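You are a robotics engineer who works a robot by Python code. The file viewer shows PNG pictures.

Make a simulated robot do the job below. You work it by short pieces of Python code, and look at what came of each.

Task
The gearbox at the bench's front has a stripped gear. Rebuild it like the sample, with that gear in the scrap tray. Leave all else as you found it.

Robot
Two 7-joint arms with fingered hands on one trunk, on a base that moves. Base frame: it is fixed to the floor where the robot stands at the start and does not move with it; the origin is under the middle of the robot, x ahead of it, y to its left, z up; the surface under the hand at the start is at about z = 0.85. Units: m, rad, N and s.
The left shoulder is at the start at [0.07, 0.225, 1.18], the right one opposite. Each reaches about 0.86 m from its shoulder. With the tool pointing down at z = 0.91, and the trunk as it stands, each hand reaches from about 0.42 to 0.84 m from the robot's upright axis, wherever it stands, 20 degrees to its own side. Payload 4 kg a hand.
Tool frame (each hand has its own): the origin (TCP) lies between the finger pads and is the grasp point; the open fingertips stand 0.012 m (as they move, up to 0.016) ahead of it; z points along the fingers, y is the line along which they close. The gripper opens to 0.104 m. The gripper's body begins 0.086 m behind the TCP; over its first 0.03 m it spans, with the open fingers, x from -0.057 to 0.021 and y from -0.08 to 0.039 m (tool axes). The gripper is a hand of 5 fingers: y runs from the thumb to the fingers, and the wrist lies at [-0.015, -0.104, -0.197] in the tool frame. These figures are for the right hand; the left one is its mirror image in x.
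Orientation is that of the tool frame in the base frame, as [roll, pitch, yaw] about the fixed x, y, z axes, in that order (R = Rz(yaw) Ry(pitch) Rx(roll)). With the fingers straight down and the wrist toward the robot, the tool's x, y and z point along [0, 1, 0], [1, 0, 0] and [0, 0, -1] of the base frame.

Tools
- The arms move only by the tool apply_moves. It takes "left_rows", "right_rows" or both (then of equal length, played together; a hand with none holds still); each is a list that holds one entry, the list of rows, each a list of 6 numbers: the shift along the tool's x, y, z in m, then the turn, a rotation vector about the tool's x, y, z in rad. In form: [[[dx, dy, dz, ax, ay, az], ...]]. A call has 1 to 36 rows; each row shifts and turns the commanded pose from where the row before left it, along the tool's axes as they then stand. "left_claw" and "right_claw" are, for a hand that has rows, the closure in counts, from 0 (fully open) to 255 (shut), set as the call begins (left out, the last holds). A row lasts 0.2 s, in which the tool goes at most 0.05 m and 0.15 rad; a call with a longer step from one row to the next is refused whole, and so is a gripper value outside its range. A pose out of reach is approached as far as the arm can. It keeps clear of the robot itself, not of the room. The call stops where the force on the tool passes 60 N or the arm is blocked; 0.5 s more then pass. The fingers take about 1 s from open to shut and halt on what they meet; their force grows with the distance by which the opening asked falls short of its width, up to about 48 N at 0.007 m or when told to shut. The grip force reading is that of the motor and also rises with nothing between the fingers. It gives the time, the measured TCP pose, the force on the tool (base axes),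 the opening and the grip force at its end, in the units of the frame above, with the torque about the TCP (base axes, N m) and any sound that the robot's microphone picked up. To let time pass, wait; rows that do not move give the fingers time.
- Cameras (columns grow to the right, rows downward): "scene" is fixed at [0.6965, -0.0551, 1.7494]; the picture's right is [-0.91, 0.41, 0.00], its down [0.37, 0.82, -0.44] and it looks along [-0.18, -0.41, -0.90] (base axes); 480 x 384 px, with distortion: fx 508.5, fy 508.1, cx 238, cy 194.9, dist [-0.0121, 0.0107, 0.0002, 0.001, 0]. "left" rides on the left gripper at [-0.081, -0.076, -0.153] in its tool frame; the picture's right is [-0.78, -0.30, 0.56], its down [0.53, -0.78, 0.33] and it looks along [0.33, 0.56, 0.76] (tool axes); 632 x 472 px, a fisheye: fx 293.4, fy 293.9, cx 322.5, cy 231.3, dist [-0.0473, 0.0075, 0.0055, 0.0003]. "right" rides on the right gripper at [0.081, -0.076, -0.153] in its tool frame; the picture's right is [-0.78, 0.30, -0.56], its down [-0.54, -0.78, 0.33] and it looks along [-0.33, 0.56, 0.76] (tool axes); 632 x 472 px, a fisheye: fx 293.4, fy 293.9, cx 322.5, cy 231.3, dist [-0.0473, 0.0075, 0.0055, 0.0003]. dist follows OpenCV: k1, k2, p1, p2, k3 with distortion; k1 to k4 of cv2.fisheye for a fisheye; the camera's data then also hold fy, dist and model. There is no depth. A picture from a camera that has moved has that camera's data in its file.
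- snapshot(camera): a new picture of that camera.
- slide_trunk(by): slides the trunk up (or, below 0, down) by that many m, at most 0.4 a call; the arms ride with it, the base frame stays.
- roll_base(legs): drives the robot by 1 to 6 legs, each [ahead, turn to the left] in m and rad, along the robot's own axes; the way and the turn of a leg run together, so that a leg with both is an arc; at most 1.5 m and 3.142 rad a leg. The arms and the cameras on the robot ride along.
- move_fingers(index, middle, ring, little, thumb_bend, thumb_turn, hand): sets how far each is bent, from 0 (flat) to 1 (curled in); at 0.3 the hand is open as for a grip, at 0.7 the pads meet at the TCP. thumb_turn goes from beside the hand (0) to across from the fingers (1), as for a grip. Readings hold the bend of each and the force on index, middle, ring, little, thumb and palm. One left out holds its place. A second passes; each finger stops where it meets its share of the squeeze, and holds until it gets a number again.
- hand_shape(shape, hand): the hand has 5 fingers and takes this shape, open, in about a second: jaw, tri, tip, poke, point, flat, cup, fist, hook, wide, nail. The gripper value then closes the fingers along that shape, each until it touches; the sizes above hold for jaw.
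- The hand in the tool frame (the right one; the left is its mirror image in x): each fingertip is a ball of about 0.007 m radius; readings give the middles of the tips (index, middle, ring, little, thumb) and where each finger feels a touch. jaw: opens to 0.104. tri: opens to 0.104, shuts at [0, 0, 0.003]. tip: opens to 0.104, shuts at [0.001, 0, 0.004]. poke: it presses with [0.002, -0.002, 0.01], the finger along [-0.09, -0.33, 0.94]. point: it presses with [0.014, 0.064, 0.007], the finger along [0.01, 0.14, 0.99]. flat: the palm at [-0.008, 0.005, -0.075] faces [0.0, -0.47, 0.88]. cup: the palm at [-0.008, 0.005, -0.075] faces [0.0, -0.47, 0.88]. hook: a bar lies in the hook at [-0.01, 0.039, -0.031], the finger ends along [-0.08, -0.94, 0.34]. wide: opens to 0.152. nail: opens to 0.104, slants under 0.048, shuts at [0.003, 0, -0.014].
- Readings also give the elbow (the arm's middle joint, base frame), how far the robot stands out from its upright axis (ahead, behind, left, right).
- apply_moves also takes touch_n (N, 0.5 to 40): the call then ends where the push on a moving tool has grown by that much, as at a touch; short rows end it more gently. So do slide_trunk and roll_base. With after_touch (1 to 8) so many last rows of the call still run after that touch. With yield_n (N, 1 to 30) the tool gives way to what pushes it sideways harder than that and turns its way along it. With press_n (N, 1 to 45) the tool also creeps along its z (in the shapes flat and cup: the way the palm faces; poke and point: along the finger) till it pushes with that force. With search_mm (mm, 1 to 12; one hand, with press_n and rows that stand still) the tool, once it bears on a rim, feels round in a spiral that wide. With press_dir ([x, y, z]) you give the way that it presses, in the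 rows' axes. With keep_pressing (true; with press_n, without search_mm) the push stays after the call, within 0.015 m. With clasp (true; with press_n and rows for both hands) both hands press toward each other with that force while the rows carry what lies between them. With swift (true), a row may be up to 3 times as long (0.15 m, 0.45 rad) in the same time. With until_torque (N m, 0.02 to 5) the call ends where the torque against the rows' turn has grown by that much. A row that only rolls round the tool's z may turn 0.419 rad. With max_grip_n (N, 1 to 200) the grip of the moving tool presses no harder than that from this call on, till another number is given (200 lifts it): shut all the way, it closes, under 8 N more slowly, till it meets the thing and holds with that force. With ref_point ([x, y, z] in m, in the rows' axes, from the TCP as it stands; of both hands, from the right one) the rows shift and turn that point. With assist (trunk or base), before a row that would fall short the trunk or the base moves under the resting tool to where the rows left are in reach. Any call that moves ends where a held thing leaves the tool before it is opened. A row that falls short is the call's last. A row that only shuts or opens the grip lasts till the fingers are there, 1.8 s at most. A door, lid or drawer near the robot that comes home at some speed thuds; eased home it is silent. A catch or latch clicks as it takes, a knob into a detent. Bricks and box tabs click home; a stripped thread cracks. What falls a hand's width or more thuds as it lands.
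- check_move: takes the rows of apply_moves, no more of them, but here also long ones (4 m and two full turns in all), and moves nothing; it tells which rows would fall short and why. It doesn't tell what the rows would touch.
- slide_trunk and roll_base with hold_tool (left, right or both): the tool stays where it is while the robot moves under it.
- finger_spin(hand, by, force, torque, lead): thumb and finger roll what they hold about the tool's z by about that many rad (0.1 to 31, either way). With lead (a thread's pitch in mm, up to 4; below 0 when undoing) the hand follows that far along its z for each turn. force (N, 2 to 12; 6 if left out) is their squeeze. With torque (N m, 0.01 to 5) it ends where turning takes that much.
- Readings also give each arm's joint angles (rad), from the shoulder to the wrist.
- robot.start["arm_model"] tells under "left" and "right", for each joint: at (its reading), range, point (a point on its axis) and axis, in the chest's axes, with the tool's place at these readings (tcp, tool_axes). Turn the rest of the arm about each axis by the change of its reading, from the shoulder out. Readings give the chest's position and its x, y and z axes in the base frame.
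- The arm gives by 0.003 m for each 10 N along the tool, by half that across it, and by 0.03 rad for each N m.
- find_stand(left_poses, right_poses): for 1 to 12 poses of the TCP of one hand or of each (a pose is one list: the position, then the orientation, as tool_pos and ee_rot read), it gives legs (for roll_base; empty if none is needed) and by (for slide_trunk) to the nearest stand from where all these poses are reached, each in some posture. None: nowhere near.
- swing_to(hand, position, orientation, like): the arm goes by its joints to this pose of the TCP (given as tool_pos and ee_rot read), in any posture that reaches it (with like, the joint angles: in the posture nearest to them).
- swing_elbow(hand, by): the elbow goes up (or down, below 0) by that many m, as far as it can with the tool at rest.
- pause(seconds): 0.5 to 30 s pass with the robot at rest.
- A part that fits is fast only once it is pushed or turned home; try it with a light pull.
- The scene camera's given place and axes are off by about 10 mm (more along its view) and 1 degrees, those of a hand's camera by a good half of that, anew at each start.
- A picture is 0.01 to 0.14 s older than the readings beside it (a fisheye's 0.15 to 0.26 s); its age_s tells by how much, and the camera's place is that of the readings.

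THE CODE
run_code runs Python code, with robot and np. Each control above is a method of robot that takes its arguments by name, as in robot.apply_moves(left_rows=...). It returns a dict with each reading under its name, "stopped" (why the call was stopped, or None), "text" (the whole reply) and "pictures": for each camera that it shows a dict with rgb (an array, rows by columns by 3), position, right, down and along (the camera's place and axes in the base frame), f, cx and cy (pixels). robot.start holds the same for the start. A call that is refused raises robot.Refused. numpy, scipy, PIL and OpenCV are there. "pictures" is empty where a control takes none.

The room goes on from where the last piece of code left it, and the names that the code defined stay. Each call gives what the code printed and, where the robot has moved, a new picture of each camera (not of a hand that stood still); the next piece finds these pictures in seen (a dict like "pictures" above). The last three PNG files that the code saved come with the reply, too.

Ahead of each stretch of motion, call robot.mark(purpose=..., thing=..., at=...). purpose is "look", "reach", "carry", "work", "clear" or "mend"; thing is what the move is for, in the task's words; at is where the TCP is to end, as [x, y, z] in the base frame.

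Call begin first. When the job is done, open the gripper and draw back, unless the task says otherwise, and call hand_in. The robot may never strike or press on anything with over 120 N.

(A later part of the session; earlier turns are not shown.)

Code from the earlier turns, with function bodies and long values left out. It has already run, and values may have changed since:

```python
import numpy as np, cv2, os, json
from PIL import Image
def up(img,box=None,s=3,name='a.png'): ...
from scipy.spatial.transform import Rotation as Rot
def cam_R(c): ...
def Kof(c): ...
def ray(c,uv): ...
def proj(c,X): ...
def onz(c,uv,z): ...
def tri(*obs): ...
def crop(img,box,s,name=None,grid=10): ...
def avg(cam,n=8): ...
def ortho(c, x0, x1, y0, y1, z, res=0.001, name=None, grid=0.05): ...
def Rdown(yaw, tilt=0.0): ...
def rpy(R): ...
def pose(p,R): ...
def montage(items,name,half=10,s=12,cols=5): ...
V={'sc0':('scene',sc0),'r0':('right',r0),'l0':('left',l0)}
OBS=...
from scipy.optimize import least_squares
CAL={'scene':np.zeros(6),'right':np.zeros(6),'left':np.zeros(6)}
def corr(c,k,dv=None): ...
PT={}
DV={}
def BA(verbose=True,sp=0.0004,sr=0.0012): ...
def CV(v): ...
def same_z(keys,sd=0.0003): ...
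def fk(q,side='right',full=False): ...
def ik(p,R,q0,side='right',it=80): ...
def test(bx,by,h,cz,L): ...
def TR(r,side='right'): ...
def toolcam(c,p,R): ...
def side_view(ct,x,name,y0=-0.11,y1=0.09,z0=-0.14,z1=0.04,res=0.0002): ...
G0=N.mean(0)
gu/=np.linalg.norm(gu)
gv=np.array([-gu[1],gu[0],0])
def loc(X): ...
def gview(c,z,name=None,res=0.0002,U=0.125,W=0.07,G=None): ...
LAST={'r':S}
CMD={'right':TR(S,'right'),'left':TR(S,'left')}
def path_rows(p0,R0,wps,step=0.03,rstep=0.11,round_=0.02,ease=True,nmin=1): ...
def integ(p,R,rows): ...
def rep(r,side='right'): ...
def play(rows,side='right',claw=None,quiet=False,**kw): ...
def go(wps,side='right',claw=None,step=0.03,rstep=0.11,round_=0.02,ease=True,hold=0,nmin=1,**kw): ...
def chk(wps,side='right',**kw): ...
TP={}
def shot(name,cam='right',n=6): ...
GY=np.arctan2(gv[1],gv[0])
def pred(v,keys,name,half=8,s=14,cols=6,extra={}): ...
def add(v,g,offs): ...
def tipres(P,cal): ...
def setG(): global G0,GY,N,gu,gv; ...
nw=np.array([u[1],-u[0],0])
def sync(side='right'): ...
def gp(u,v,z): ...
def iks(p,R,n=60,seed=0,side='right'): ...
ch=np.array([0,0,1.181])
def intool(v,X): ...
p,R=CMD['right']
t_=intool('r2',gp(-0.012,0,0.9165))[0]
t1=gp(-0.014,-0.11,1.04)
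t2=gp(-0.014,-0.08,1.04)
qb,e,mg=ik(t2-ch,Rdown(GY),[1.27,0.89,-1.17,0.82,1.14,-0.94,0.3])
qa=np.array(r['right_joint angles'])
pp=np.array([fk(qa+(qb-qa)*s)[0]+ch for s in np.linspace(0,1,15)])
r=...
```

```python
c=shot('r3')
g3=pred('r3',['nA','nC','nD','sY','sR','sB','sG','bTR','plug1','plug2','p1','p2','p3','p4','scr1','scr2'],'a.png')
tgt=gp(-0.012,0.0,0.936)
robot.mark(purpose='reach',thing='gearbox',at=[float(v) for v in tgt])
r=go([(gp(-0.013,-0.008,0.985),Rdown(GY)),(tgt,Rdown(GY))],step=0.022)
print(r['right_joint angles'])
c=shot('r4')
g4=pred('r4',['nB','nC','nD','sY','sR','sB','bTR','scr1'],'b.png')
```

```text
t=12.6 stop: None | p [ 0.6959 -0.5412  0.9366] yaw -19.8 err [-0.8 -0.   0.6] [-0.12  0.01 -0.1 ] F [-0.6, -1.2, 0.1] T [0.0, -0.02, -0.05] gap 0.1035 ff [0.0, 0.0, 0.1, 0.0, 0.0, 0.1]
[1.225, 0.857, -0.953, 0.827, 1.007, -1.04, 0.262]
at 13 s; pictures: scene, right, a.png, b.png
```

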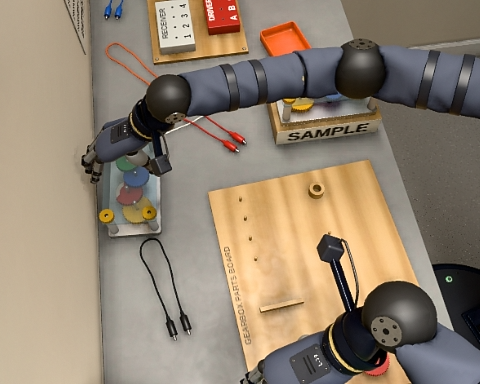

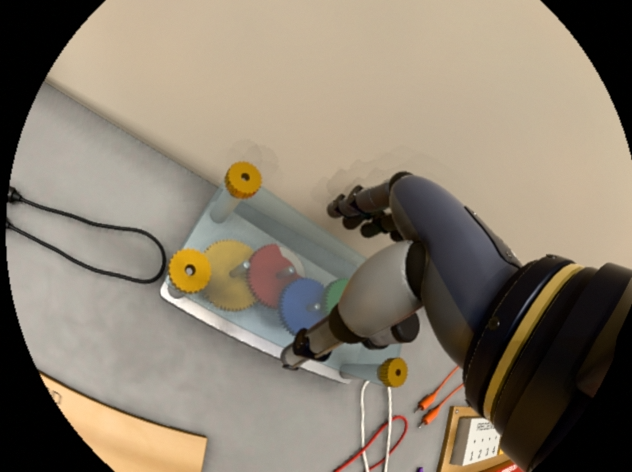

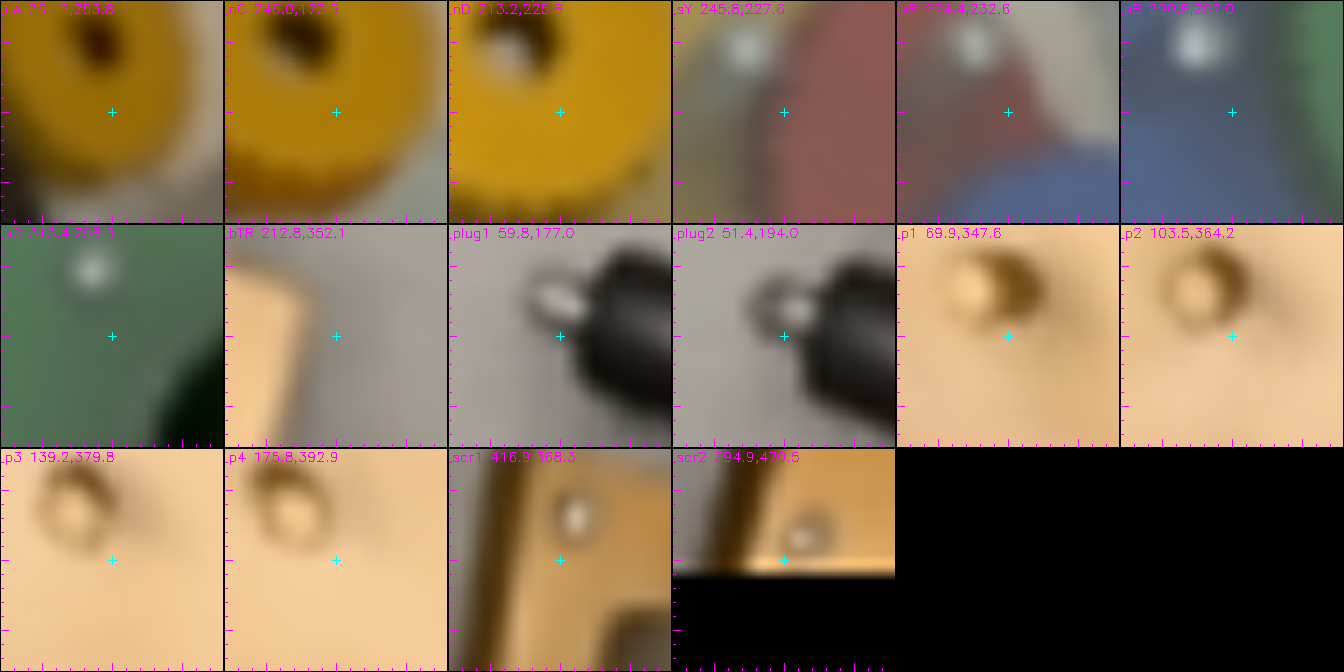

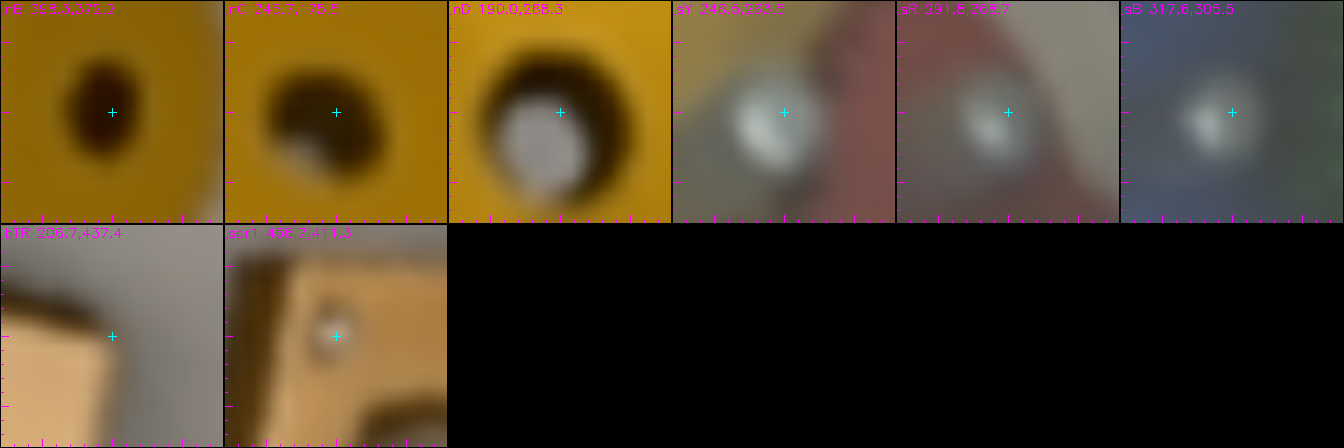

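```python
for i in range(3):
    rr=robot.snapshot(camera='right'); cc=rr['pictures']['right']
    print(rr.get('clock'),cc['age_s'],cc['position'],cc['along'],cc['right'])
print(V['r4'][1]['position'],V['r4'][1]['along'],V['r4'][1]['right'])
a=cv2.cvtColor(cc['rgb'],cv2.COLOR_RGB2GRAY).astype(np.float32)[150:320,150:310]; b=cv2.cvtColor(V['r4'][1]['rgb'],cv2.COLOR_RGB2GRAY).astype(np.float32)[150:320,150:310]
print(cv2.phaseCorrelate(a,b,cv2.createHanningWindow(a.shape[::-1],cv2.CV_32F)))
print(rr['text'])
for v in ['r0','r1','r2','r3','r4']:
    ct=toolcam(V[v][1],*TP[v][0]); print(v,ct['position'],ct['along'],ct['right'])
add('r3',g3,{'nA':(-.95,-4.8),'nC':(-2.5,-4.9),'nD':(-3.1,-4.9),'sY':(-2.6,-4.6),'sR':(-2.3,-4.8),'sB':(-2.3,-4.7),'sG':(-1.45,-4.75),'bTR':(-2,-3.4),'plug1':(-2.3,-3.3),'plug2':(-2.4,-2.2),'p1':(-2.7,-3.3),'p2':(-2.8,-3.15),'p3':(-2.9,-3.4),'p4':(-2.9,-3.2),'scr1':(1.1,-3.2),'scr2':(1.5,-1.7)})
add('r4',g4,{'nB':(-.65,-.2),'nC':(-.8,1.05),'nD':(-.35,1.2),'sY':(-.7,.8),'sR':(-1,.8),'sB':(-.9,.45),'bTR':(0,.3),'scr1':(-.3,-.3)})
BA(sp=0.001,sr=0.002); print(DV)
```

```text
None 0.237 [ 0.6539 -0.4402  1.0898] [ 0.4086 -0.5054 -0.76  ] [ 0.0148 -0.8289  0.5591]
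None 0.237 [ 0.6539 -0.4402  1.0898] [ 0.4086 -0.5054 -0.76  ] [ 0.0148 -0.8289  0.5591]
None 0.237 [ 0.6539 -0.4402  1.0898] [ 0.4086 -0.5054 -0.76  ] [ 0.0148 -0.8289  0.5591]
[ 0.6539 -0.4402  1.0898] [ 0.4086 -0.5054 -0.76  ] [ 0.0148 -0.8289  0.5591]
((-0.0036013855758199043, -0.04748363850845294), 0.9309088741408454)
taken
r0 [ 0.0795 -0.0757 -0.1549] [-0.3348  0.5542  0.7621] [-0.7767  0.2957 -0.5562]
r1 [ 0.0796 -0.0758 -0.1534] [-0.3309  0.5575  0.7614] [-0.7773  0.2964 -0.5548]
r2 [ 0.0808 -0.0739 -0.1528] [-0.3369  0.5551  0.7606] [-0.7759  0.2941 -0.5583]
r3 [ 0.0808 -0.0744 -0.152 ] [-0.3338  0.5556  0.7615] [-0.7768  0.2955 -0.556 ]
r4 [ 0.0806 -0.0736 -0.1534] [-0.336   0.5549  0.761 ] [-0.7762  0.2944 -0.5574]
cost 58.22368483762872 n 161
scene [ 0.0024  0.0052 -0.0151  0.0018  0.0017  0.002 ] sd [0.0034 0.0032 0.0034 0.0033 0.0034 0.003 ]
right [-0.0018  0.0062 -0.0101  0.002   0.0121  0.0042] sd [0.0008 0.0009 0.0017 0.003  0.0031 0.0031]
left [-0.0015 -0.0065  0.0015 -0.0004  0.0029 -0.0069] sd [0.0021 0.0021 0.002  0.0039 0.0045 0.004 ]
nC [ 0.759  -0.4817  0.9311] [1.4 1.3 1.7]
nD [ 0.6872 -0.4559  0.931 ] [1.1 1.2 1.7]
sY [ 0.7044 -0.4974  0.9102] [1.2 1.2 1.8]
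sR [ 0.7077 -0.5331  0.9103] [1.2 1.3 1.8]
sB [ 0.6826 -0.5564  0.9103] [1.1 1.3 1.7]
sG [ 0.6873 -0.588   0.9103] [1.2 1.4 1.8]
bTR [ 0.5647 -0.4875  0.854 ] [1.1 1.2 1.9]
bBR [ 0.2314 -0.4193  0.8541] [1.7 1.6 1.9]
ring [ 0.3687 -0.3967  0.8746] [1.3 1.4 2.3]
r1a [ 0.5726 -0.2291  0.8644] [1.4 1.5 2. ]
r1b [ 0.4948 -0.2117  0.8661] [1.5 1.6 2.1]
plug1 [ 0.7281 -0.2437  0.8534] [1.6 1.5 2.1]
plug2 [ 0.7026 -0.2421  0.8537] [1.6 1.5 2.1]
p1 [ 0.5382 -0.3187  0.8677] [1.2 1.3 1.8]
p2 [ 0.53   -0.3599  0.8679] [1.2 1.2 1.8]
p3 [ 0.5213 -0.4012  0.8678] [1.1 1.2 1.8]
p4 [ 0.5126 -0.4427  0.8678] [1.1 1.2 1.8]
scr1 [ 0.537  -0.848   0.8591] [1.5 3.3 2.8]
snut [ 0.3423 -0.6222  0.982 ] [1.2 1.9 2.1]
ssY [ 0.323  -0.5685  0.9604] [1.3 1.8 2.3]
ssR [ 0.2875 -0.5743  0.9609] [1.4 2.1 2.6]
ssB [ 0.263  -0.551   0.9609] [1.5 2.1 2.9]
ssG [ 0.2312 -0.5583  0.9601] [1.8 2.6 3.6]
nA [ 0.7    -0.6486  0.9311] [1.3 1.6 1.7]
g3 [ 0.3873 -0.3085  0.8621] [1.4 1.5 2.1]
scr2 [ 0.342  -0.7938  0.8588] [1.6 2.4 2.5]
nB [ 0.6276 -0.6227  0.931 ] [1.1 1.6 1.7]
bTL [ 0.6513 -0.0674  0.8541] [2.1 2.  1.9]
spare [ 0.4362 -0.0731  0.8718] [1.8 2.1 2.3]
g1 [ 0.4205 -0.1517  0.862 ] [1.6 1.8 2.1]
g2 [ 0.4037 -0.2298  0.8619] [1.5 1.6 2.1]
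{'sc0': {'r1b': [0.3, -0.7]}, 'r0': {'plug1': [-0.0, -1.0], 'plug2': [-0.1, -0.8]}, 'l0': {'plug2': [0.7, 0.6]}}
{'r0': array([-0.0002, -0.0006,  0.0007,  0.    , -0.0015,  0.0002]), 'l0': array([ 0.0003, -0.0001,  0.0001, -0.0005, -0.    ,  0.0003]), 'r1': array([ 0.0016,  0.001 , -0.0001, -0.0029,  0.0003, -0.0011]), 'r2': array([-0.0007,  0.001 , -0.0001,  0.0004,  0.0008,  0.0052]), 'r3': array([-0.0024, -0.004 , -0.0019,  0.0027,  0.0008, -0.0048]), 'r4': array([ 0.0008,  0.0005,  0.0008, -0.0006, -0.001 , -0.0001])}
at 13 s; pictures: none, as the robot has not moved
```

```python
Rm=np.mean([cam_R(toolcam(V[v][1],*TP[v][0])) for v in ['r0','r1','r2','r3','r4']],0); U_,_,Vt_=np.linalg.svd(Rm); Rm=U_@Vt_; print(Rm)
M0=dict(V['r4'][1]); M0['position']=np.array([0.081,-0.076,-0.153]); M0['right'],M0['down'],M0['along']=Rm
def mounted(c,p,R):
    o=dict(c); o['position']=p+R@M0['position']
    for k in ('right','down','along'): o[k]=R@M0[k]
    return o
def best_pose(c,rd,cmd=None):
    Rc=cam_R(c).T@Rm; U_,_,Vt_=np.linalg.svd(Rc); Rc=U_@Vt_; pc=c['position']-Rc@M0['position']
    L=[(pc,Rc),rd]+([cmd] if cmd is not None else [])
    return np.mean([l[0] for l in L],0),Rot.from_matrix(np.array([l[1] for l in L])).mean().as_matrix()
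for v,cmd in [('r0',None),('r1',None),('r2',None),('r3',(t2,Rdown(GY))),('r4',CMD['right'])]:
    bp=best_pose(V[v][1],TP[v][0],cmd); TP[v]=(bp,TP[v][1]); V[v]=('right',mounted(V[v][1],*bp))
def shot(name,cam='right',n=6,usecmd=True):
    c=avg(cam,n)
    if cam=='right':
        bp=best_pose(c,TR(LAST['r']),CMD['right'] if usecmd else None); c=mounted(c,*bp); TP[name]=(bp,LAST['r']['right_fingertips'])
    V[name]=(cam,c); OBS.setdefault(name,{})
    return c
OBS_r3=OBS.pop('r3')
BA(False,sp=0.0007,sr=0.002); print(CAL,DV); setG()
def MC(img=None):
    c=corr(M0,'right')
    if img is not None: c['rgb']=img
    return c
def intool(v,X):
    c=CV(v); ct=MC()
    return (np.atleast_2d(X)-c['position'])@cam_R(c).T@cam_R(ct)+ct['position']
zl=PT['nC'][2]-0.014
print(intool('r4',[gp(-0.012,0,zl),gp(-0.012,0.05,zl),gp(-0.012,-0.05,zl),gp(0.02,0.05,zl)]))
gview(CV('r4'),zl,'a.png'); crop(V['r4'][1]['rgb'],(330,320,430,400),12,'b.png')
```

```text
[[-0.7766  0.2952 -0.5566]
 [-0.5339 -0.7774  0.3326]
 [-0.3345  0.5555  0.7613]]
{'scene': array([ 0.0021,  0.003 , -0.012 ,  0.0002,  0.0028,  0.004 ]), 'right': array([-0.0011,  0.0059, -0.0106,  0.002 ,  0.0127,  0.0053]), 'left': array([-0.0008, -0.0069,  0.0012,  0.0009,  0.0035, -0.0055])} {'r0': array([-0.0002, -0.0006,  0.0003,  0.0001, -0.0011, -0.0011]), 'l0': array([ 0.0002, -0.0001,  0.    , -0.0005, -0.    ,  0.0002]), 'r1': array([ 0.0006,  0.0002, -0.0006, -0.0008, -0.    , -0.001 ]), 'r2': array([-0.0011,  0.0005, -0.0005,  0.0013,  0.0017,  0.0036]), 'r3': array([-0.0024, -0.004 , -0.0019,  0.0027,  0.0008, -0.0048]), 'r4': array([ 0.0004, -0.0002,  0.0008, -0.0006, -0.001 , -0.0019])}
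[ 0.6917 -0.5519  0.9323] -19.71358731700519 [[ 88.   38.  932.3]
 [ 88.2 -38.  932.3]
 [-88.1  37.8 932.3]
 [-88.1 -37.8 932.3]]
[[ 0.0009 -0.0018  0.0192]
 [ 0.0011  0.0482  0.0193]
 [ 0.0008 -0.0518  0.0192]
 [-0.0309  0.0483  0.0194]]
at 13 s; pictures: a.png, b.png
```

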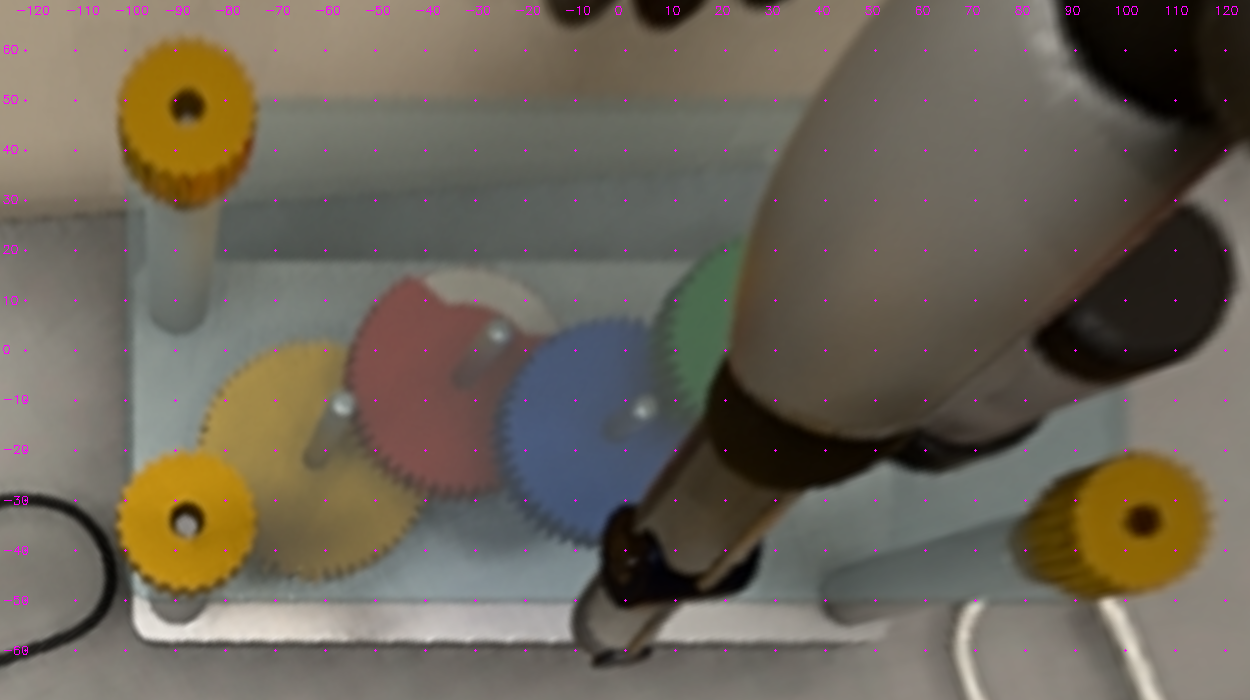

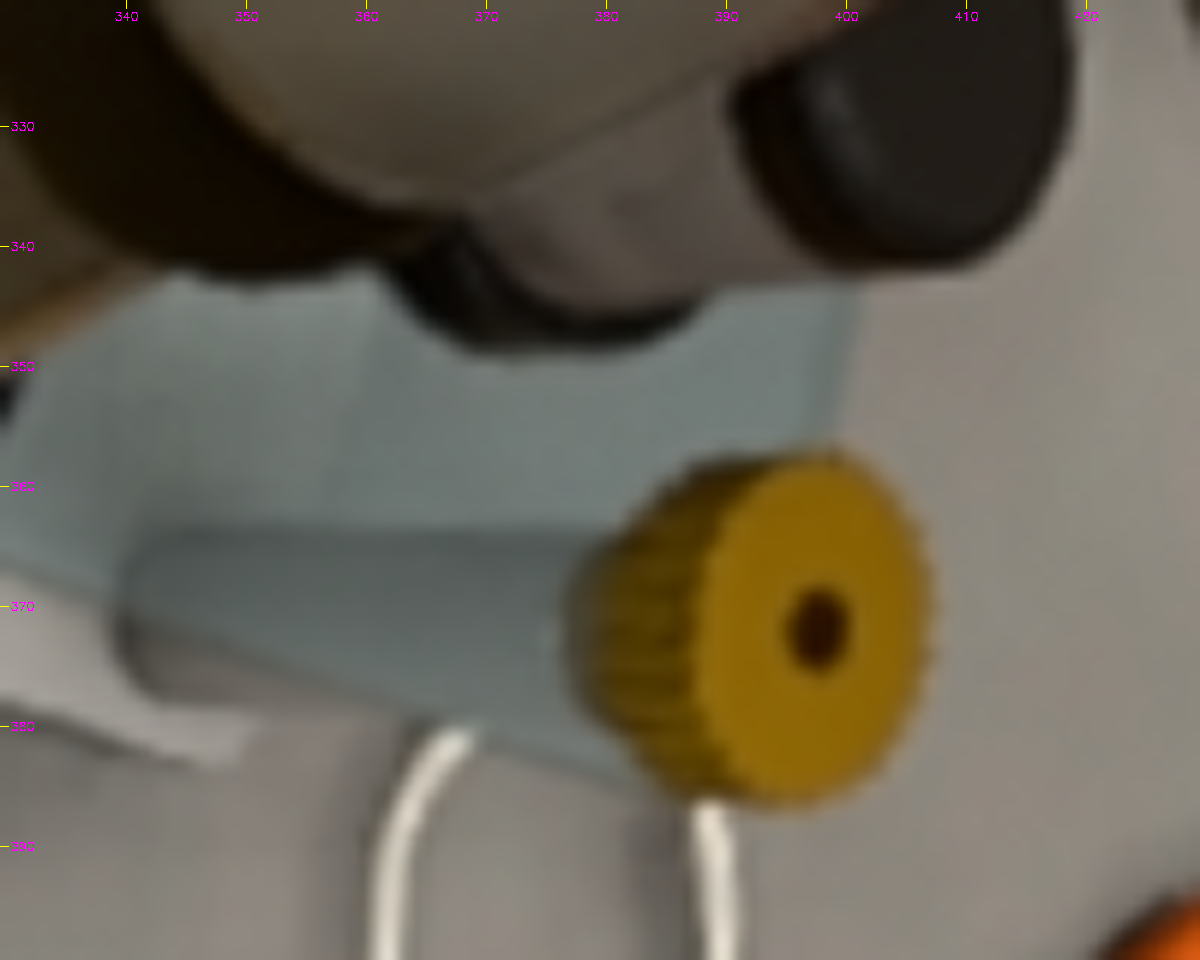

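```python
def dtool(dx,dy,dz,side='right'):
    p,R=CMD[side]; return (p+R@np.array([dx,dy,dz]),R)
tg=dtool(0,-0.0016,0.0197)
robot.mark(purpose='reach',thing='gearbox',at=[float(v) for v in tg[0]])
r=go([dtool(0,-0.0016,0.005),tg],step=0.005,round_=0.001,ease=False,touch_n=5)
if not r['stopped']:
    r=play([[0.]*6]*3,claw=255,max_grip_n=20); print(r['text'])
c=shot('r5'); crop(c['rgb'],(120,90,440,400),4,'b.png',20)
```

```text
t=13.9 stop: None | p [ 0.6945 -0.5395  0.9167] yaw -19.9 err [-0.6  1.1  0.4] [-0.08  0.12 -0.22] F [-0.5, 0.4, 2.0] T [0.05, 0.08, -0.01] gap 0.104 ff [0.0, 0.1, 0.0, 0.1, 0.0, 0.0]
t=15.0 stop: None | p [ 0.6957 -0.5399  0.9137] yaw -19.9 err [ 0.6  0.7 -2.6] [ 0.36  0.33 -0.22] F [6.6, 0.0, 0.2] T [0.56, 0.24, 0.07] gap 0.0875 ff [0.5, 0.2, 0.5, 0.1, 0.3, 0.1]
clock: 15.0
left_tool_pos: [0.6048, -0.0995, 1.0457]
left_ee_rot: [-3.139, -0.002, 1.571]
left_wrist_force: [0.0, 0.1, 0.1]
left_mean force: [-0.08, -0.32, -0.19]
left_ft_torque: [-0.01, 0.01, 0.01]
left_finger_gap: 0.1035
left_gripper_force: 0.1
left_shape: jaw
left_bend: [0.3, 0.3, 0.3, 0.3, 0.3, 0.97]
left_finger forces: [0.0, 0.0, 0.0, 0.0, 0.0, 0.1]
left_fingertips: [[-0.0064, 0.0589, 0.003], [0.0109, 0.0589, 0.0038], [0.0279, 0.0599, 0.0002], [0.0432, 0.0573, -0.0193], [-0.0003, -0.058, 0.0022]]
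left_joint angles: [1.716, 0.014, -1.569, 1.312, -2.056, 1.442, -1.812]
left_elbow: [0.3983, 0.2097, 1.2275]
right_tool_pos: [0.6957, -0.5399, 0.9137]
right_ee_rot: [-3.134, -0.004, 1.224]
right_wrist_force: [6.6, 0.0, 0.2]
right_mean force: [1.11, 0.88, 0.52]
right_ft_torque: [0.56, 0.24, 0.07]
right_finger_gap: 0.0875
right_gripper_force: 0.0
right_shape: jaw
right_bend: [0.37, 0.38, 0.37, 0.41, 0.35, 0.97]
right_finger forces: [0.5, 0.2, 0.5, 0.1, 0.3, 0.1]
right_fingertips: [[0.0055, 0.0501, 0.0025], [-0.0106, 0.0489, 0.004], [-0.0281, 0.05, 0.0004], [-0.0434, 0.0468, -0.0138], [0.0018, -0.0606, 0.0008]]
right_touch: [[0.0068, 0.047, -0.0029], -, [-0.0276, 0.0483, -0.0026], -, [0.0018, -0.0527, -0.0067]]
right_joint angles: [1.189, 0.852, -0.97, 0.813, 1.026, -0.993, 0.267]
right_elbow: [0.2882, -0.4647, 1.1059]
right joints allow a turn about the tool's z of: [1.047, -0.524]
trunk travel left (down, up): [-0.675, 0.265]
robot x, y, heading: [0.0001, 0.0011, -0.003]
stands out: [0.765, 0.27, 0.308, 0.607]
chest position: [0.001, -0.0004, 1.1815]
chest axes: [[1.0, 0.0003, -0.0015], [-0.0003, 1.0, 0.0006], [0.0015, -0.0006, 1.0]]
at 15 s; pictures: scene, right, b.png
```

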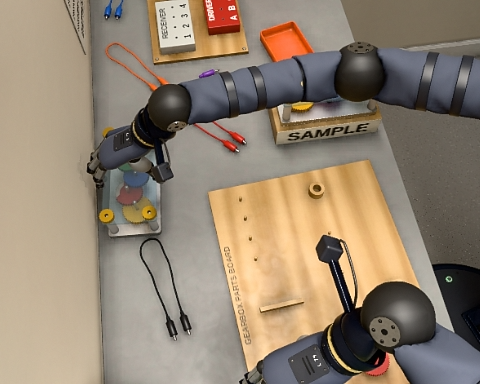

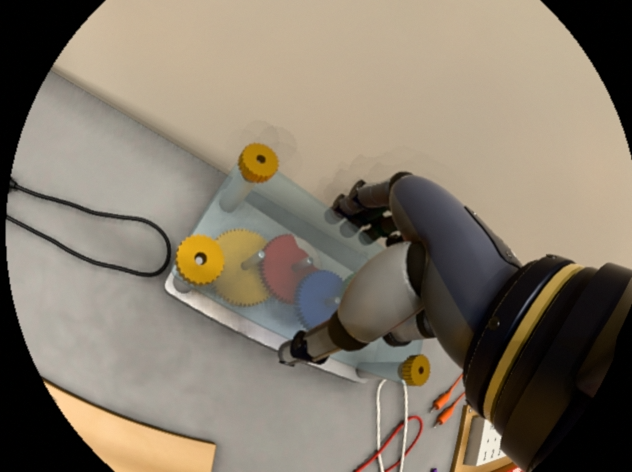

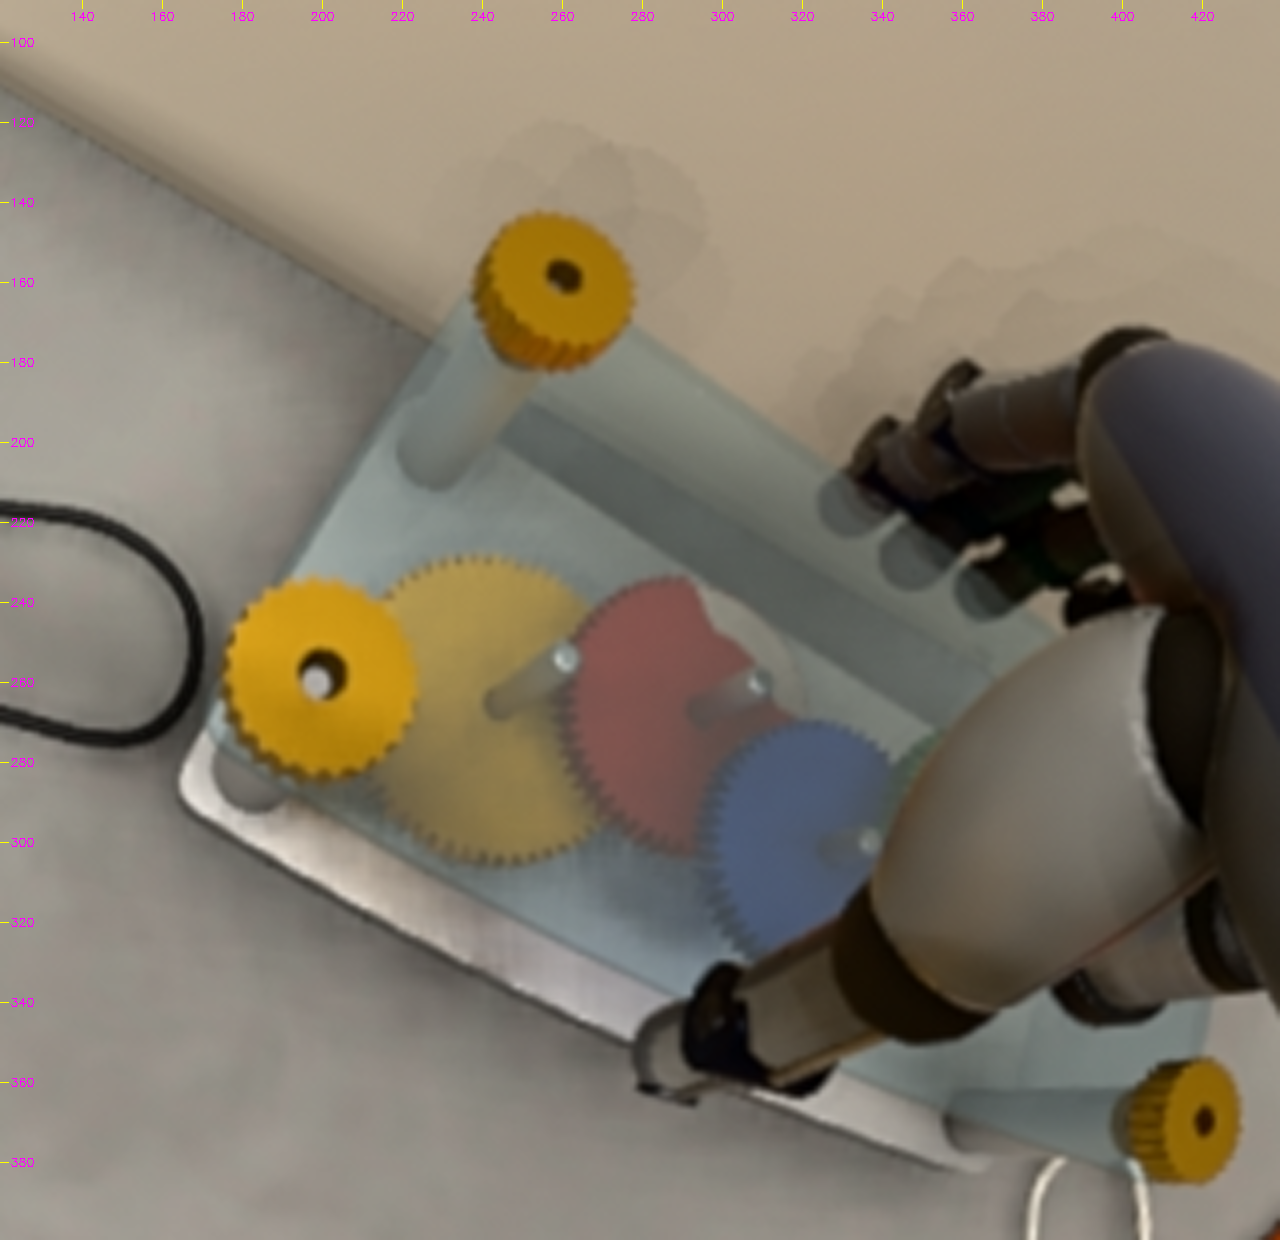

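```python
r=play([[0.]*6]*3); print(r['right_fingertips'],r['right_touch'],r['right_gripper_force'],r['right_mean force'])
c=shot('r5',usecmd=False); shot('sc2','scene')
robot.mark(purpose='work',thing='gearbox',at=[float(v) for v in CMD['right'][0]-0.012*gv])
r=go([dtool(0,-0.012,0)],step=0.002,ease=False,touch_n=15); print(r['right_fingertips'],r['right_touch'],r['right_gripper_force'])
c=shot('r6',usecmd=False); shot('sc3','scene')
Image.fromarray(np.hstack([crop(V[k][1]['rgb'],(90,180,190,260),7) for k in ('sc2','sc3')])).save('a.png')
```

```text
t=16.1 stop: None | p [ 0.6949 -0.5396  0.9143] yaw -20.0 err [-0.2  1.  -2. ] [-0.01 -0.03 -0.39] F [-6.6, 3.1, 0.7] T [0.22, -1.04, 0.13] gap 0.0876 ff [8.2, 2.7, 0.4, 0.0, 15.5, 0.0]
[[0.0059, 0.0508, 0.004], [-0.0122, 0.0494, 0.0043], [-0.0282, 0.0531, 0.0014], [-0.0425, 0.0452, -0.0128], [0.0043, -0.0529, 0.0032]] [[0.0062, 0.0497, -0.0036], [-0.0114, 0.0506, -0.0015], None, None, [0.0036, -0.0504, -0.0052]] 20.1 [1.93, 0.77, 0.14]
t=24.0 stop: None | p [ 0.6888 -0.5355  0.9124] yaw -19.3 err [ 5.   1.1 -3.9] [ 0.22 -0.42  0.36] F [8.0, -0.8, -0.1] T [-0.02, 0.01, -0.06] gap 0.0897 ff [0.1, 0.1, 0.0, 0.1, 0.0, 0.0]
Traceback (most recent call last):
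  File "code26", line 5, in <module>
    r=go([dtool(0,-0.012,0)],step=0.002,ease=False,touch_n=15); print(r['right_fingertips'],r['right_touch'],r['right_gripper_force'])
                                                                                            ~^^^^^^^^^^^^^^^
KeyError: 'right_touch'
at 24 s; pictures: scene, right
```

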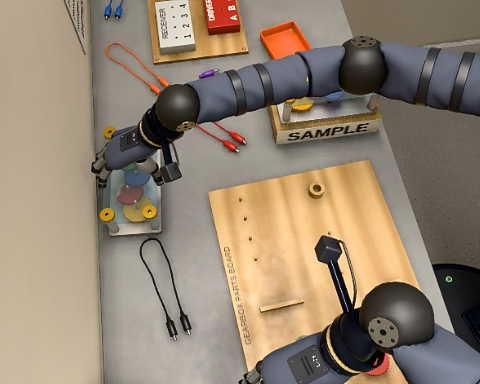

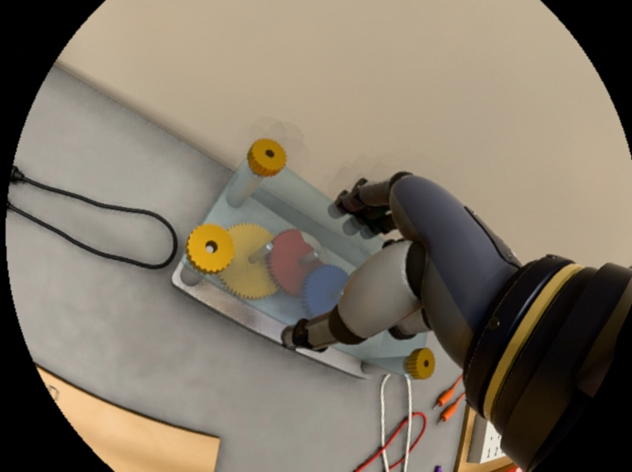

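```python
r=LAST['r']; print(r['text'])
shot('sc3','scene',3)
Image.fromarray(np.hstack([crop(V[k][1]['rgb'],(92,180,172,250),6) for k in ('sc1','sc2','sc3')])).save('a.png')
```

```text
clock: 24.0
left_tool_pos: [0.6056, -0.0993, 1.0449]
left_ee_rot: [-3.137, -0.003, 1.572]
left_wrist_force: [-0.2, -0.3, -0.1]
left_ft_torque: [0.04, 0.03, 0.01]
left_finger_gap: 0.1035
left_gripper_force: 0.1
left_shape: jaw
left_bend: [0.3, 0.3, 0.3, 0.3, 0.3, 0.97]
left_finger forces: [0.0, 0.0, 0.1, 0.0, 0.0, 0.0]
left_fingertips: [[-0.0064, 0.0589, 0.003], [0.0109, 0.0589, 0.0038], [0.0279, 0.0599, 0.0002], [0.0432, 0.0573, -0.0193], [-0.0003, -0.058, 0.0022]]
left_joint angles: [1.716, 0.014, -1.569, 1.312, -2.056, 1.443, -1.812]
left_elbow: [0.3987, 0.2098, 1.2285]
right_tool_pos: [0.6888, -0.5355, 0.9124]
right_ee_rot: [3.136, -0.006, 1.234]
right_wrist_force: [8.0, -0.8, -0.1]
right_ft_torque: [-0.02, 0.01, -0.06]
right_finger_gap: 0.0897
right_gripper_force: 19.9
right_shape: jaw
right_bend: [0.32, 0.34, 0.31, 0.42, 0.36, 0.97]
right_finger forces: [0.1, 0.1, 0.0, 0.1, 0.0, 0.0]
right_fingertips: [[0.0057, 0.0581, 0.0018], [-0.0128, 0.0544, 0.0043], [-0.0266, 0.0573, -0.0001], [-0.0435, 0.0449, -0.0129], [0.0023, -0.0471, 0.0041]]
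right_joint angles: [1.148, 0.904, -0.965, 0.922, 1.019, -0.991, 0.321]
right_elbow: [0.2717, -0.4735, 1.1045]
right joints allow a turn about the tool's z of: [1.222, -0.698]
trunk travel left (down, up): [-0.675, 0.265]
robot x, y, heading: [0.0001, 0.0011, -0.003]
stands out: [0.757, 0.27, 0.308, 0.602]
chest position: [0.0032, -0.0019, 1.1816]
chest axes: [[1.0, 0.0006, -0.0024], [-0.0006, 1.0, 0.0009], [0.0024, -0.0009, 1.0]]
at 24 s; pictures: a.png
```

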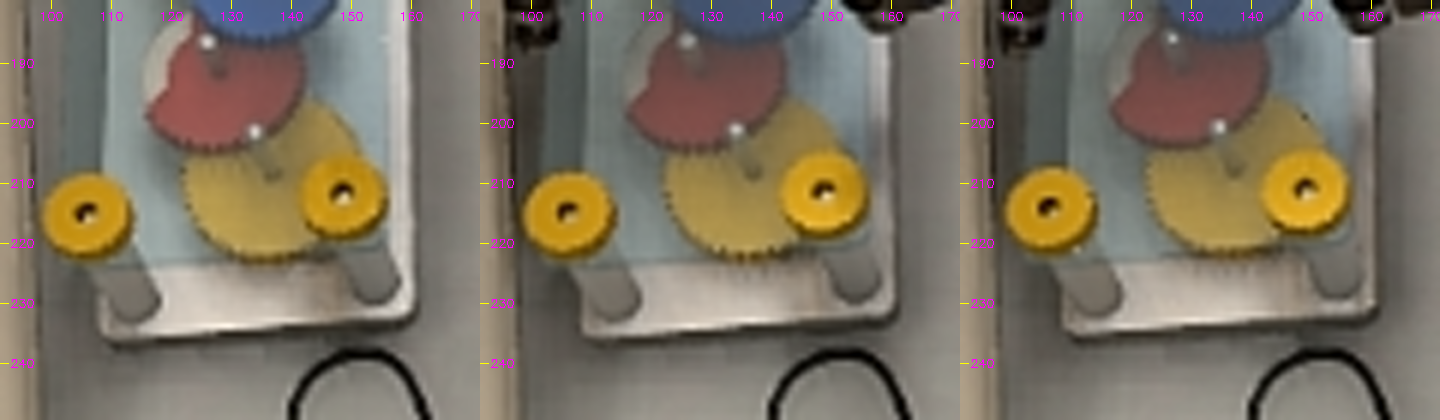

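```python
robot.mark(purpose='carry',thing='gearbox',at=[float(v) for v in CMD['right'][0]-0.037*gv])
r=go([dtool(0,-0.037,0.0)],step=0.004,ease=False,touch_n=22); print(r['right_fingertips'],r.get('right_touch'),r['right_gripper_force'])
```

```text
t=26.5 stop: None | p [ 0.654  -0.5251  0.9131] yaw -19.6 err [ 5.  -0.9 -3.2] [ 0.33 -0.27  0.01] F [9.4, -2.8, -0.6] T [0.13, 0.0, 0.0] gap 0.0908 ff [0.0, 0.0, 0.0, 0.1, 0.1, 0.1]
[[0.0066, 0.0587, 0.0018], [-0.0123, 0.0557, 0.0046], [-0.0288, 0.0602, -0.0005], [-0.0421, 0.0446, -0.0129], [0.003, -0.0461, 0.0043]] None 19.4
at 26 s; pictures: scene, right
```

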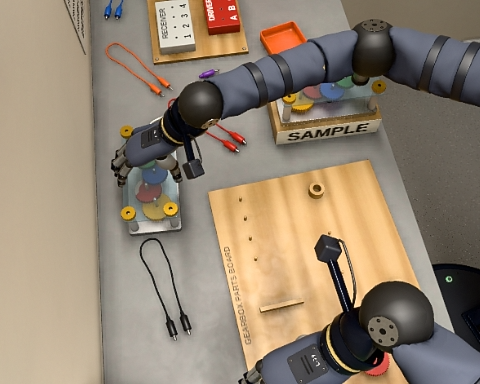

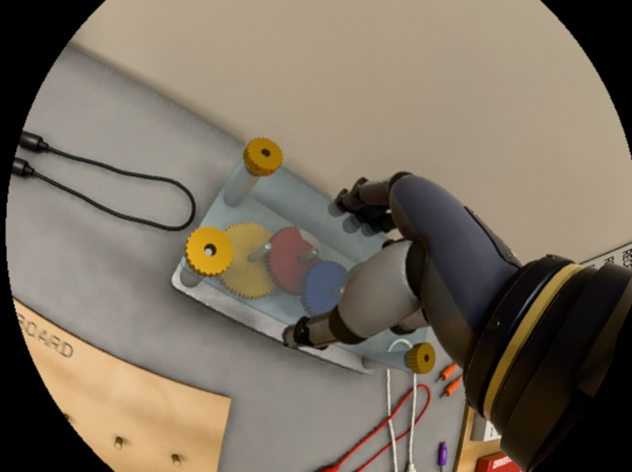

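```python
robot.mark(purpose='clear',thing='gearbox',at=[float(v) for v in dtool(0,0.0095,-0.045)[0]])
r=play([[0,0.004,0,0,0,0],[0,0.0035,0,0,0,0],[0,0.002,0,0,0,0],[0.]*6],claw=0)
print(r['right_fingertips'],r.get('right_touch'))
if 'right_touch' not in r and np.linalg.norm(r['right_wrist_force'])<3:
    r=go([dtool(0,0,-0.045)],step=0.015,hold=1)
    c=shot('r7'); shot('sc4','scene')
    crop(V['sc4'][1]['rgb'],(92,110,212,250),7,'a.png'); crop(c['rgb'],(120,90,440,400),4,'b.png',20)
```

```text
t=27.7 stop: None | p [ 0.6581 -0.5273  0.9159] yaw -19.7 err [ 0.2  0.1 -0.4] [-0.02  0.11 -0.04] F [0.0, -1.3, 1.0] T [0.02, 0.01, -0.04] gap 0.0964 ff [0.0, 0.0, 0.1, 0.1, 0.1, 0.0]
[[0.0066, 0.0587, 0.0018], [-0.0107, 0.0594, 0.0039], [-0.0288, 0.0602, -0.0005], [-0.0423, 0.0544, -0.0165], [0.0001, -0.0588, 0.0023]] None
t=29.3 stop: None | p [ 0.6581 -0.5275  0.9616] yaw -19.8 err [ 0.2 -0.1  0.3] [ 0.07  0.01 -0.16] F [0.0, 0.0, 0.0] T [-0.01, -0.01, -0.01] gap 0.0964 ff [0.0, 0.0, 0.1, 0.1, 0.1, 0.1]
at 35 s; pictures: scene, right, a.png, b.png
```

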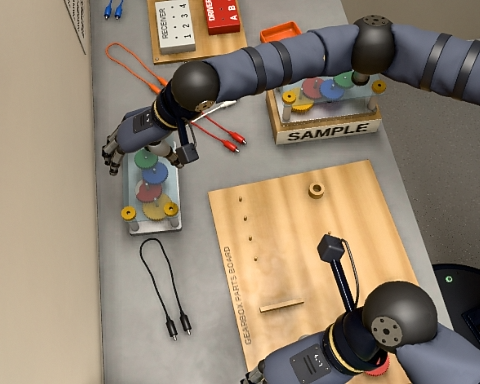

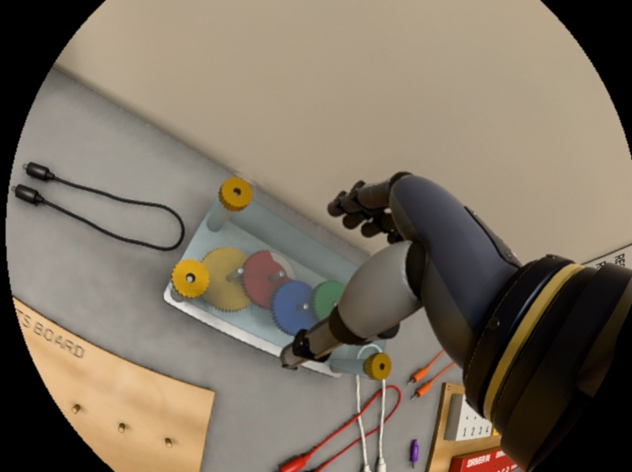

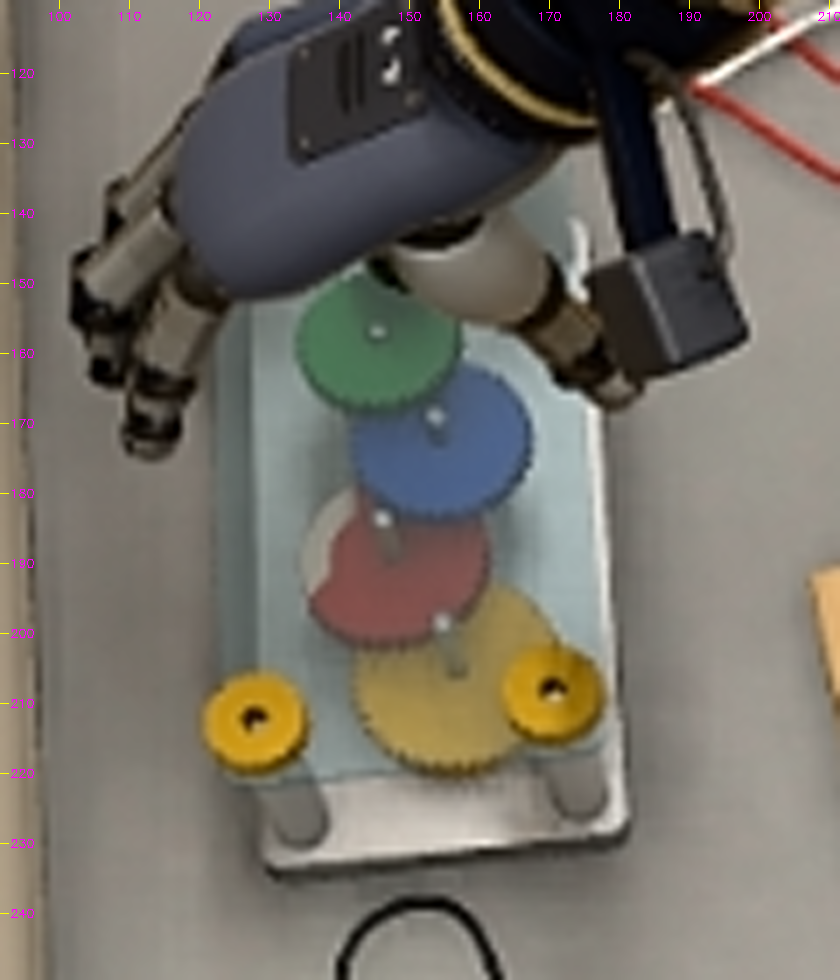

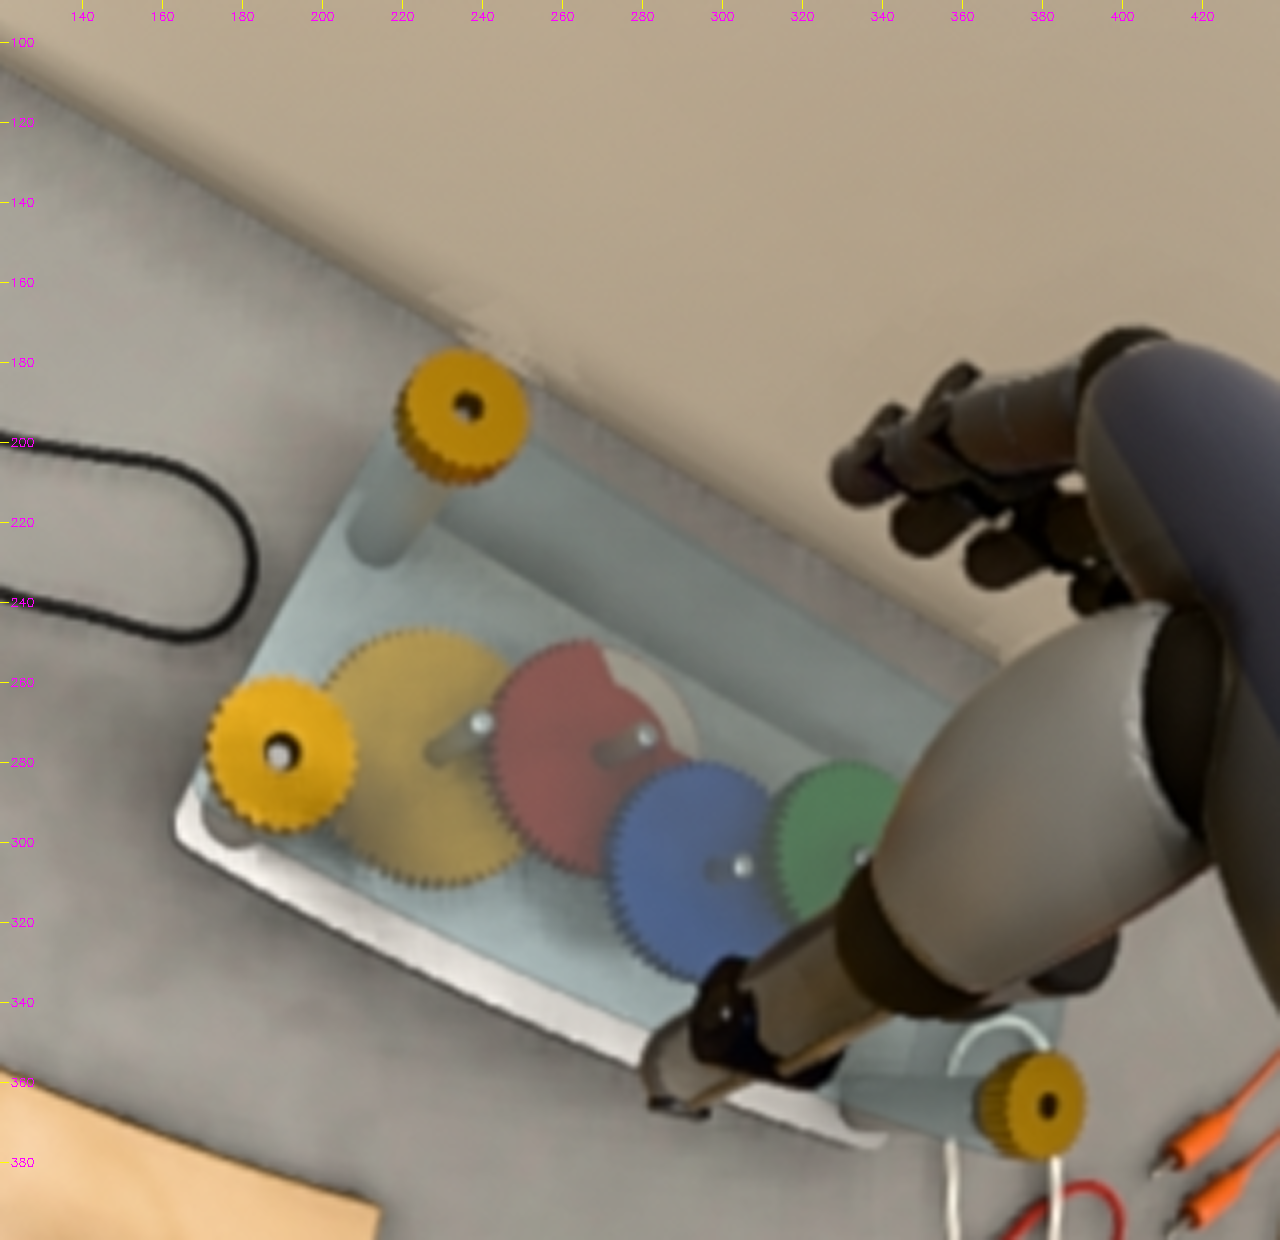

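```python
GM={k:loc(PT[k])[0]/1000 for k in ('sY','sR','sB','sG')}
ZN=PT['nC'][2]
for k,(a,b) in {'nA':(1,1),'nB':(1,-1),'nC':(-1,1),'nD':(-1,-1)}.items(): GM[k]=np.array([0.088*a,0.038*b,ZN])
print(GM); GOLD=(G0.copy(),GY)
def gworld(m,x):
    v=np.array([np.cos(x[2]),np.sin(x[2]),0]); u=np.array([v[1],-v[0],0]); m=np.atleast_2d(m)
    return np.array([x[0],x[1],0])+m[:,:1]*u+m[:,1:2]*v+m[:,2:]*np.array([0,0,1])+(np.array([0,0,x[3]]) if len(x)>3 else 0)
def fitG(v,obs,dz=False):
    c=CV(v); ks=list(obs)
    f=lambda x:(np.atleast_2d(proj(c,gworld([GM[k] for k in ks],x)))-np.array([obs[k] for k in ks])).ravel()
    s=least_squares(f,[G0[0],G0[1],GY]+([0] if dz else []),x_scale=0.001)
    print(v,s.x[:2],np.degrees(s.x[2]),s.x[3:],'res',np.round(s.fun,1)); return s.x
def useG(x):
    global G0,gu,gv,GY
    GY=x[2]; G0=np.array([x[0],x[1],ZN]); gv=np.array([np.cos(GY),np.sin(GY),0]); gu=np.array([gv[1],-gv[0],0])
def gpred(v,keys,name,**kw):
    c=CV(v); g={k:tuple(np.round(proj(c,gp(*GM[k])),1)) for k in keys}
    montage([(k,c,u) for k,u in g.items()],name,8,14,6); return g
xs=fitG('sc4',{'nC':(127.9,212.2),'nD':(170.5,207.9),'sY':(154.5,198.5),'sR':(146.2,183.7),'sB':(153.7,169),'sG':(145.4,156.8)})
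o7={'nC':(236.6,191.2),'nD':(190,277.5),'nB':(381.5,365.8),'sY':(240,270.1),'sR':(281.3,273.5),'sB':(305.2,305.9)}
x7=fitG('r7',o7); fitG('r7',o7,True)
useG((xs+x7)/2); print(G0-GOLD[0],[gp(*GM[k])@nw for k in ('nA','nC')])
g=gpred('r7',['nB','nC','nD','sY','sR','sB'],'a.png')
```

```text
{'sY': array([-0.0551, -0.0079,  0.9114]), 'sR': array([-0.0227,  0.007 ,  0.9114]), 'sB': array([ 0.0076, -0.0087,  0.9114]), 'sG': array([0.0355, 0.006 , 0.9115]), 'nA': array([0.088 , 0.038 , 0.9323]), 'nB': array([ 0.088 , -0.038 ,  0.9323]), 'nC': array([-0.088 ,  0.038 ,  0.9323]), 'nD': array([-0.088 , -0.038 ,  0.9323])}
sc4 [ 0.6562 -0.5423] -18.122438144961897 [] res [ 0.  -0.  -0.1 -0.   0.1 -0.2 -0.2  0.   0.  -0.   0.1  0.4]
r7 [ 0.6559 -0.5412] -18.160930478053118 [] res [ 0.1 -0.1  0.1  0.   0.4  0.1 -0.2 -0.  -0.4 -0.1  0.1  0.1]
r7 [ 0.656  -0.5413] -18.17101802044861 [-0.0003] res [ 0.1 -0.   0.2  0.   0.2  0.  -0.1 -0.  -0.4 -0.1  0.   0.1]
[-0.0357  0.0101  0.    ] [np.float64(0.809917494444441), np.float64(0.8184168958536839)]
at 35 s; pictures: a.png
```

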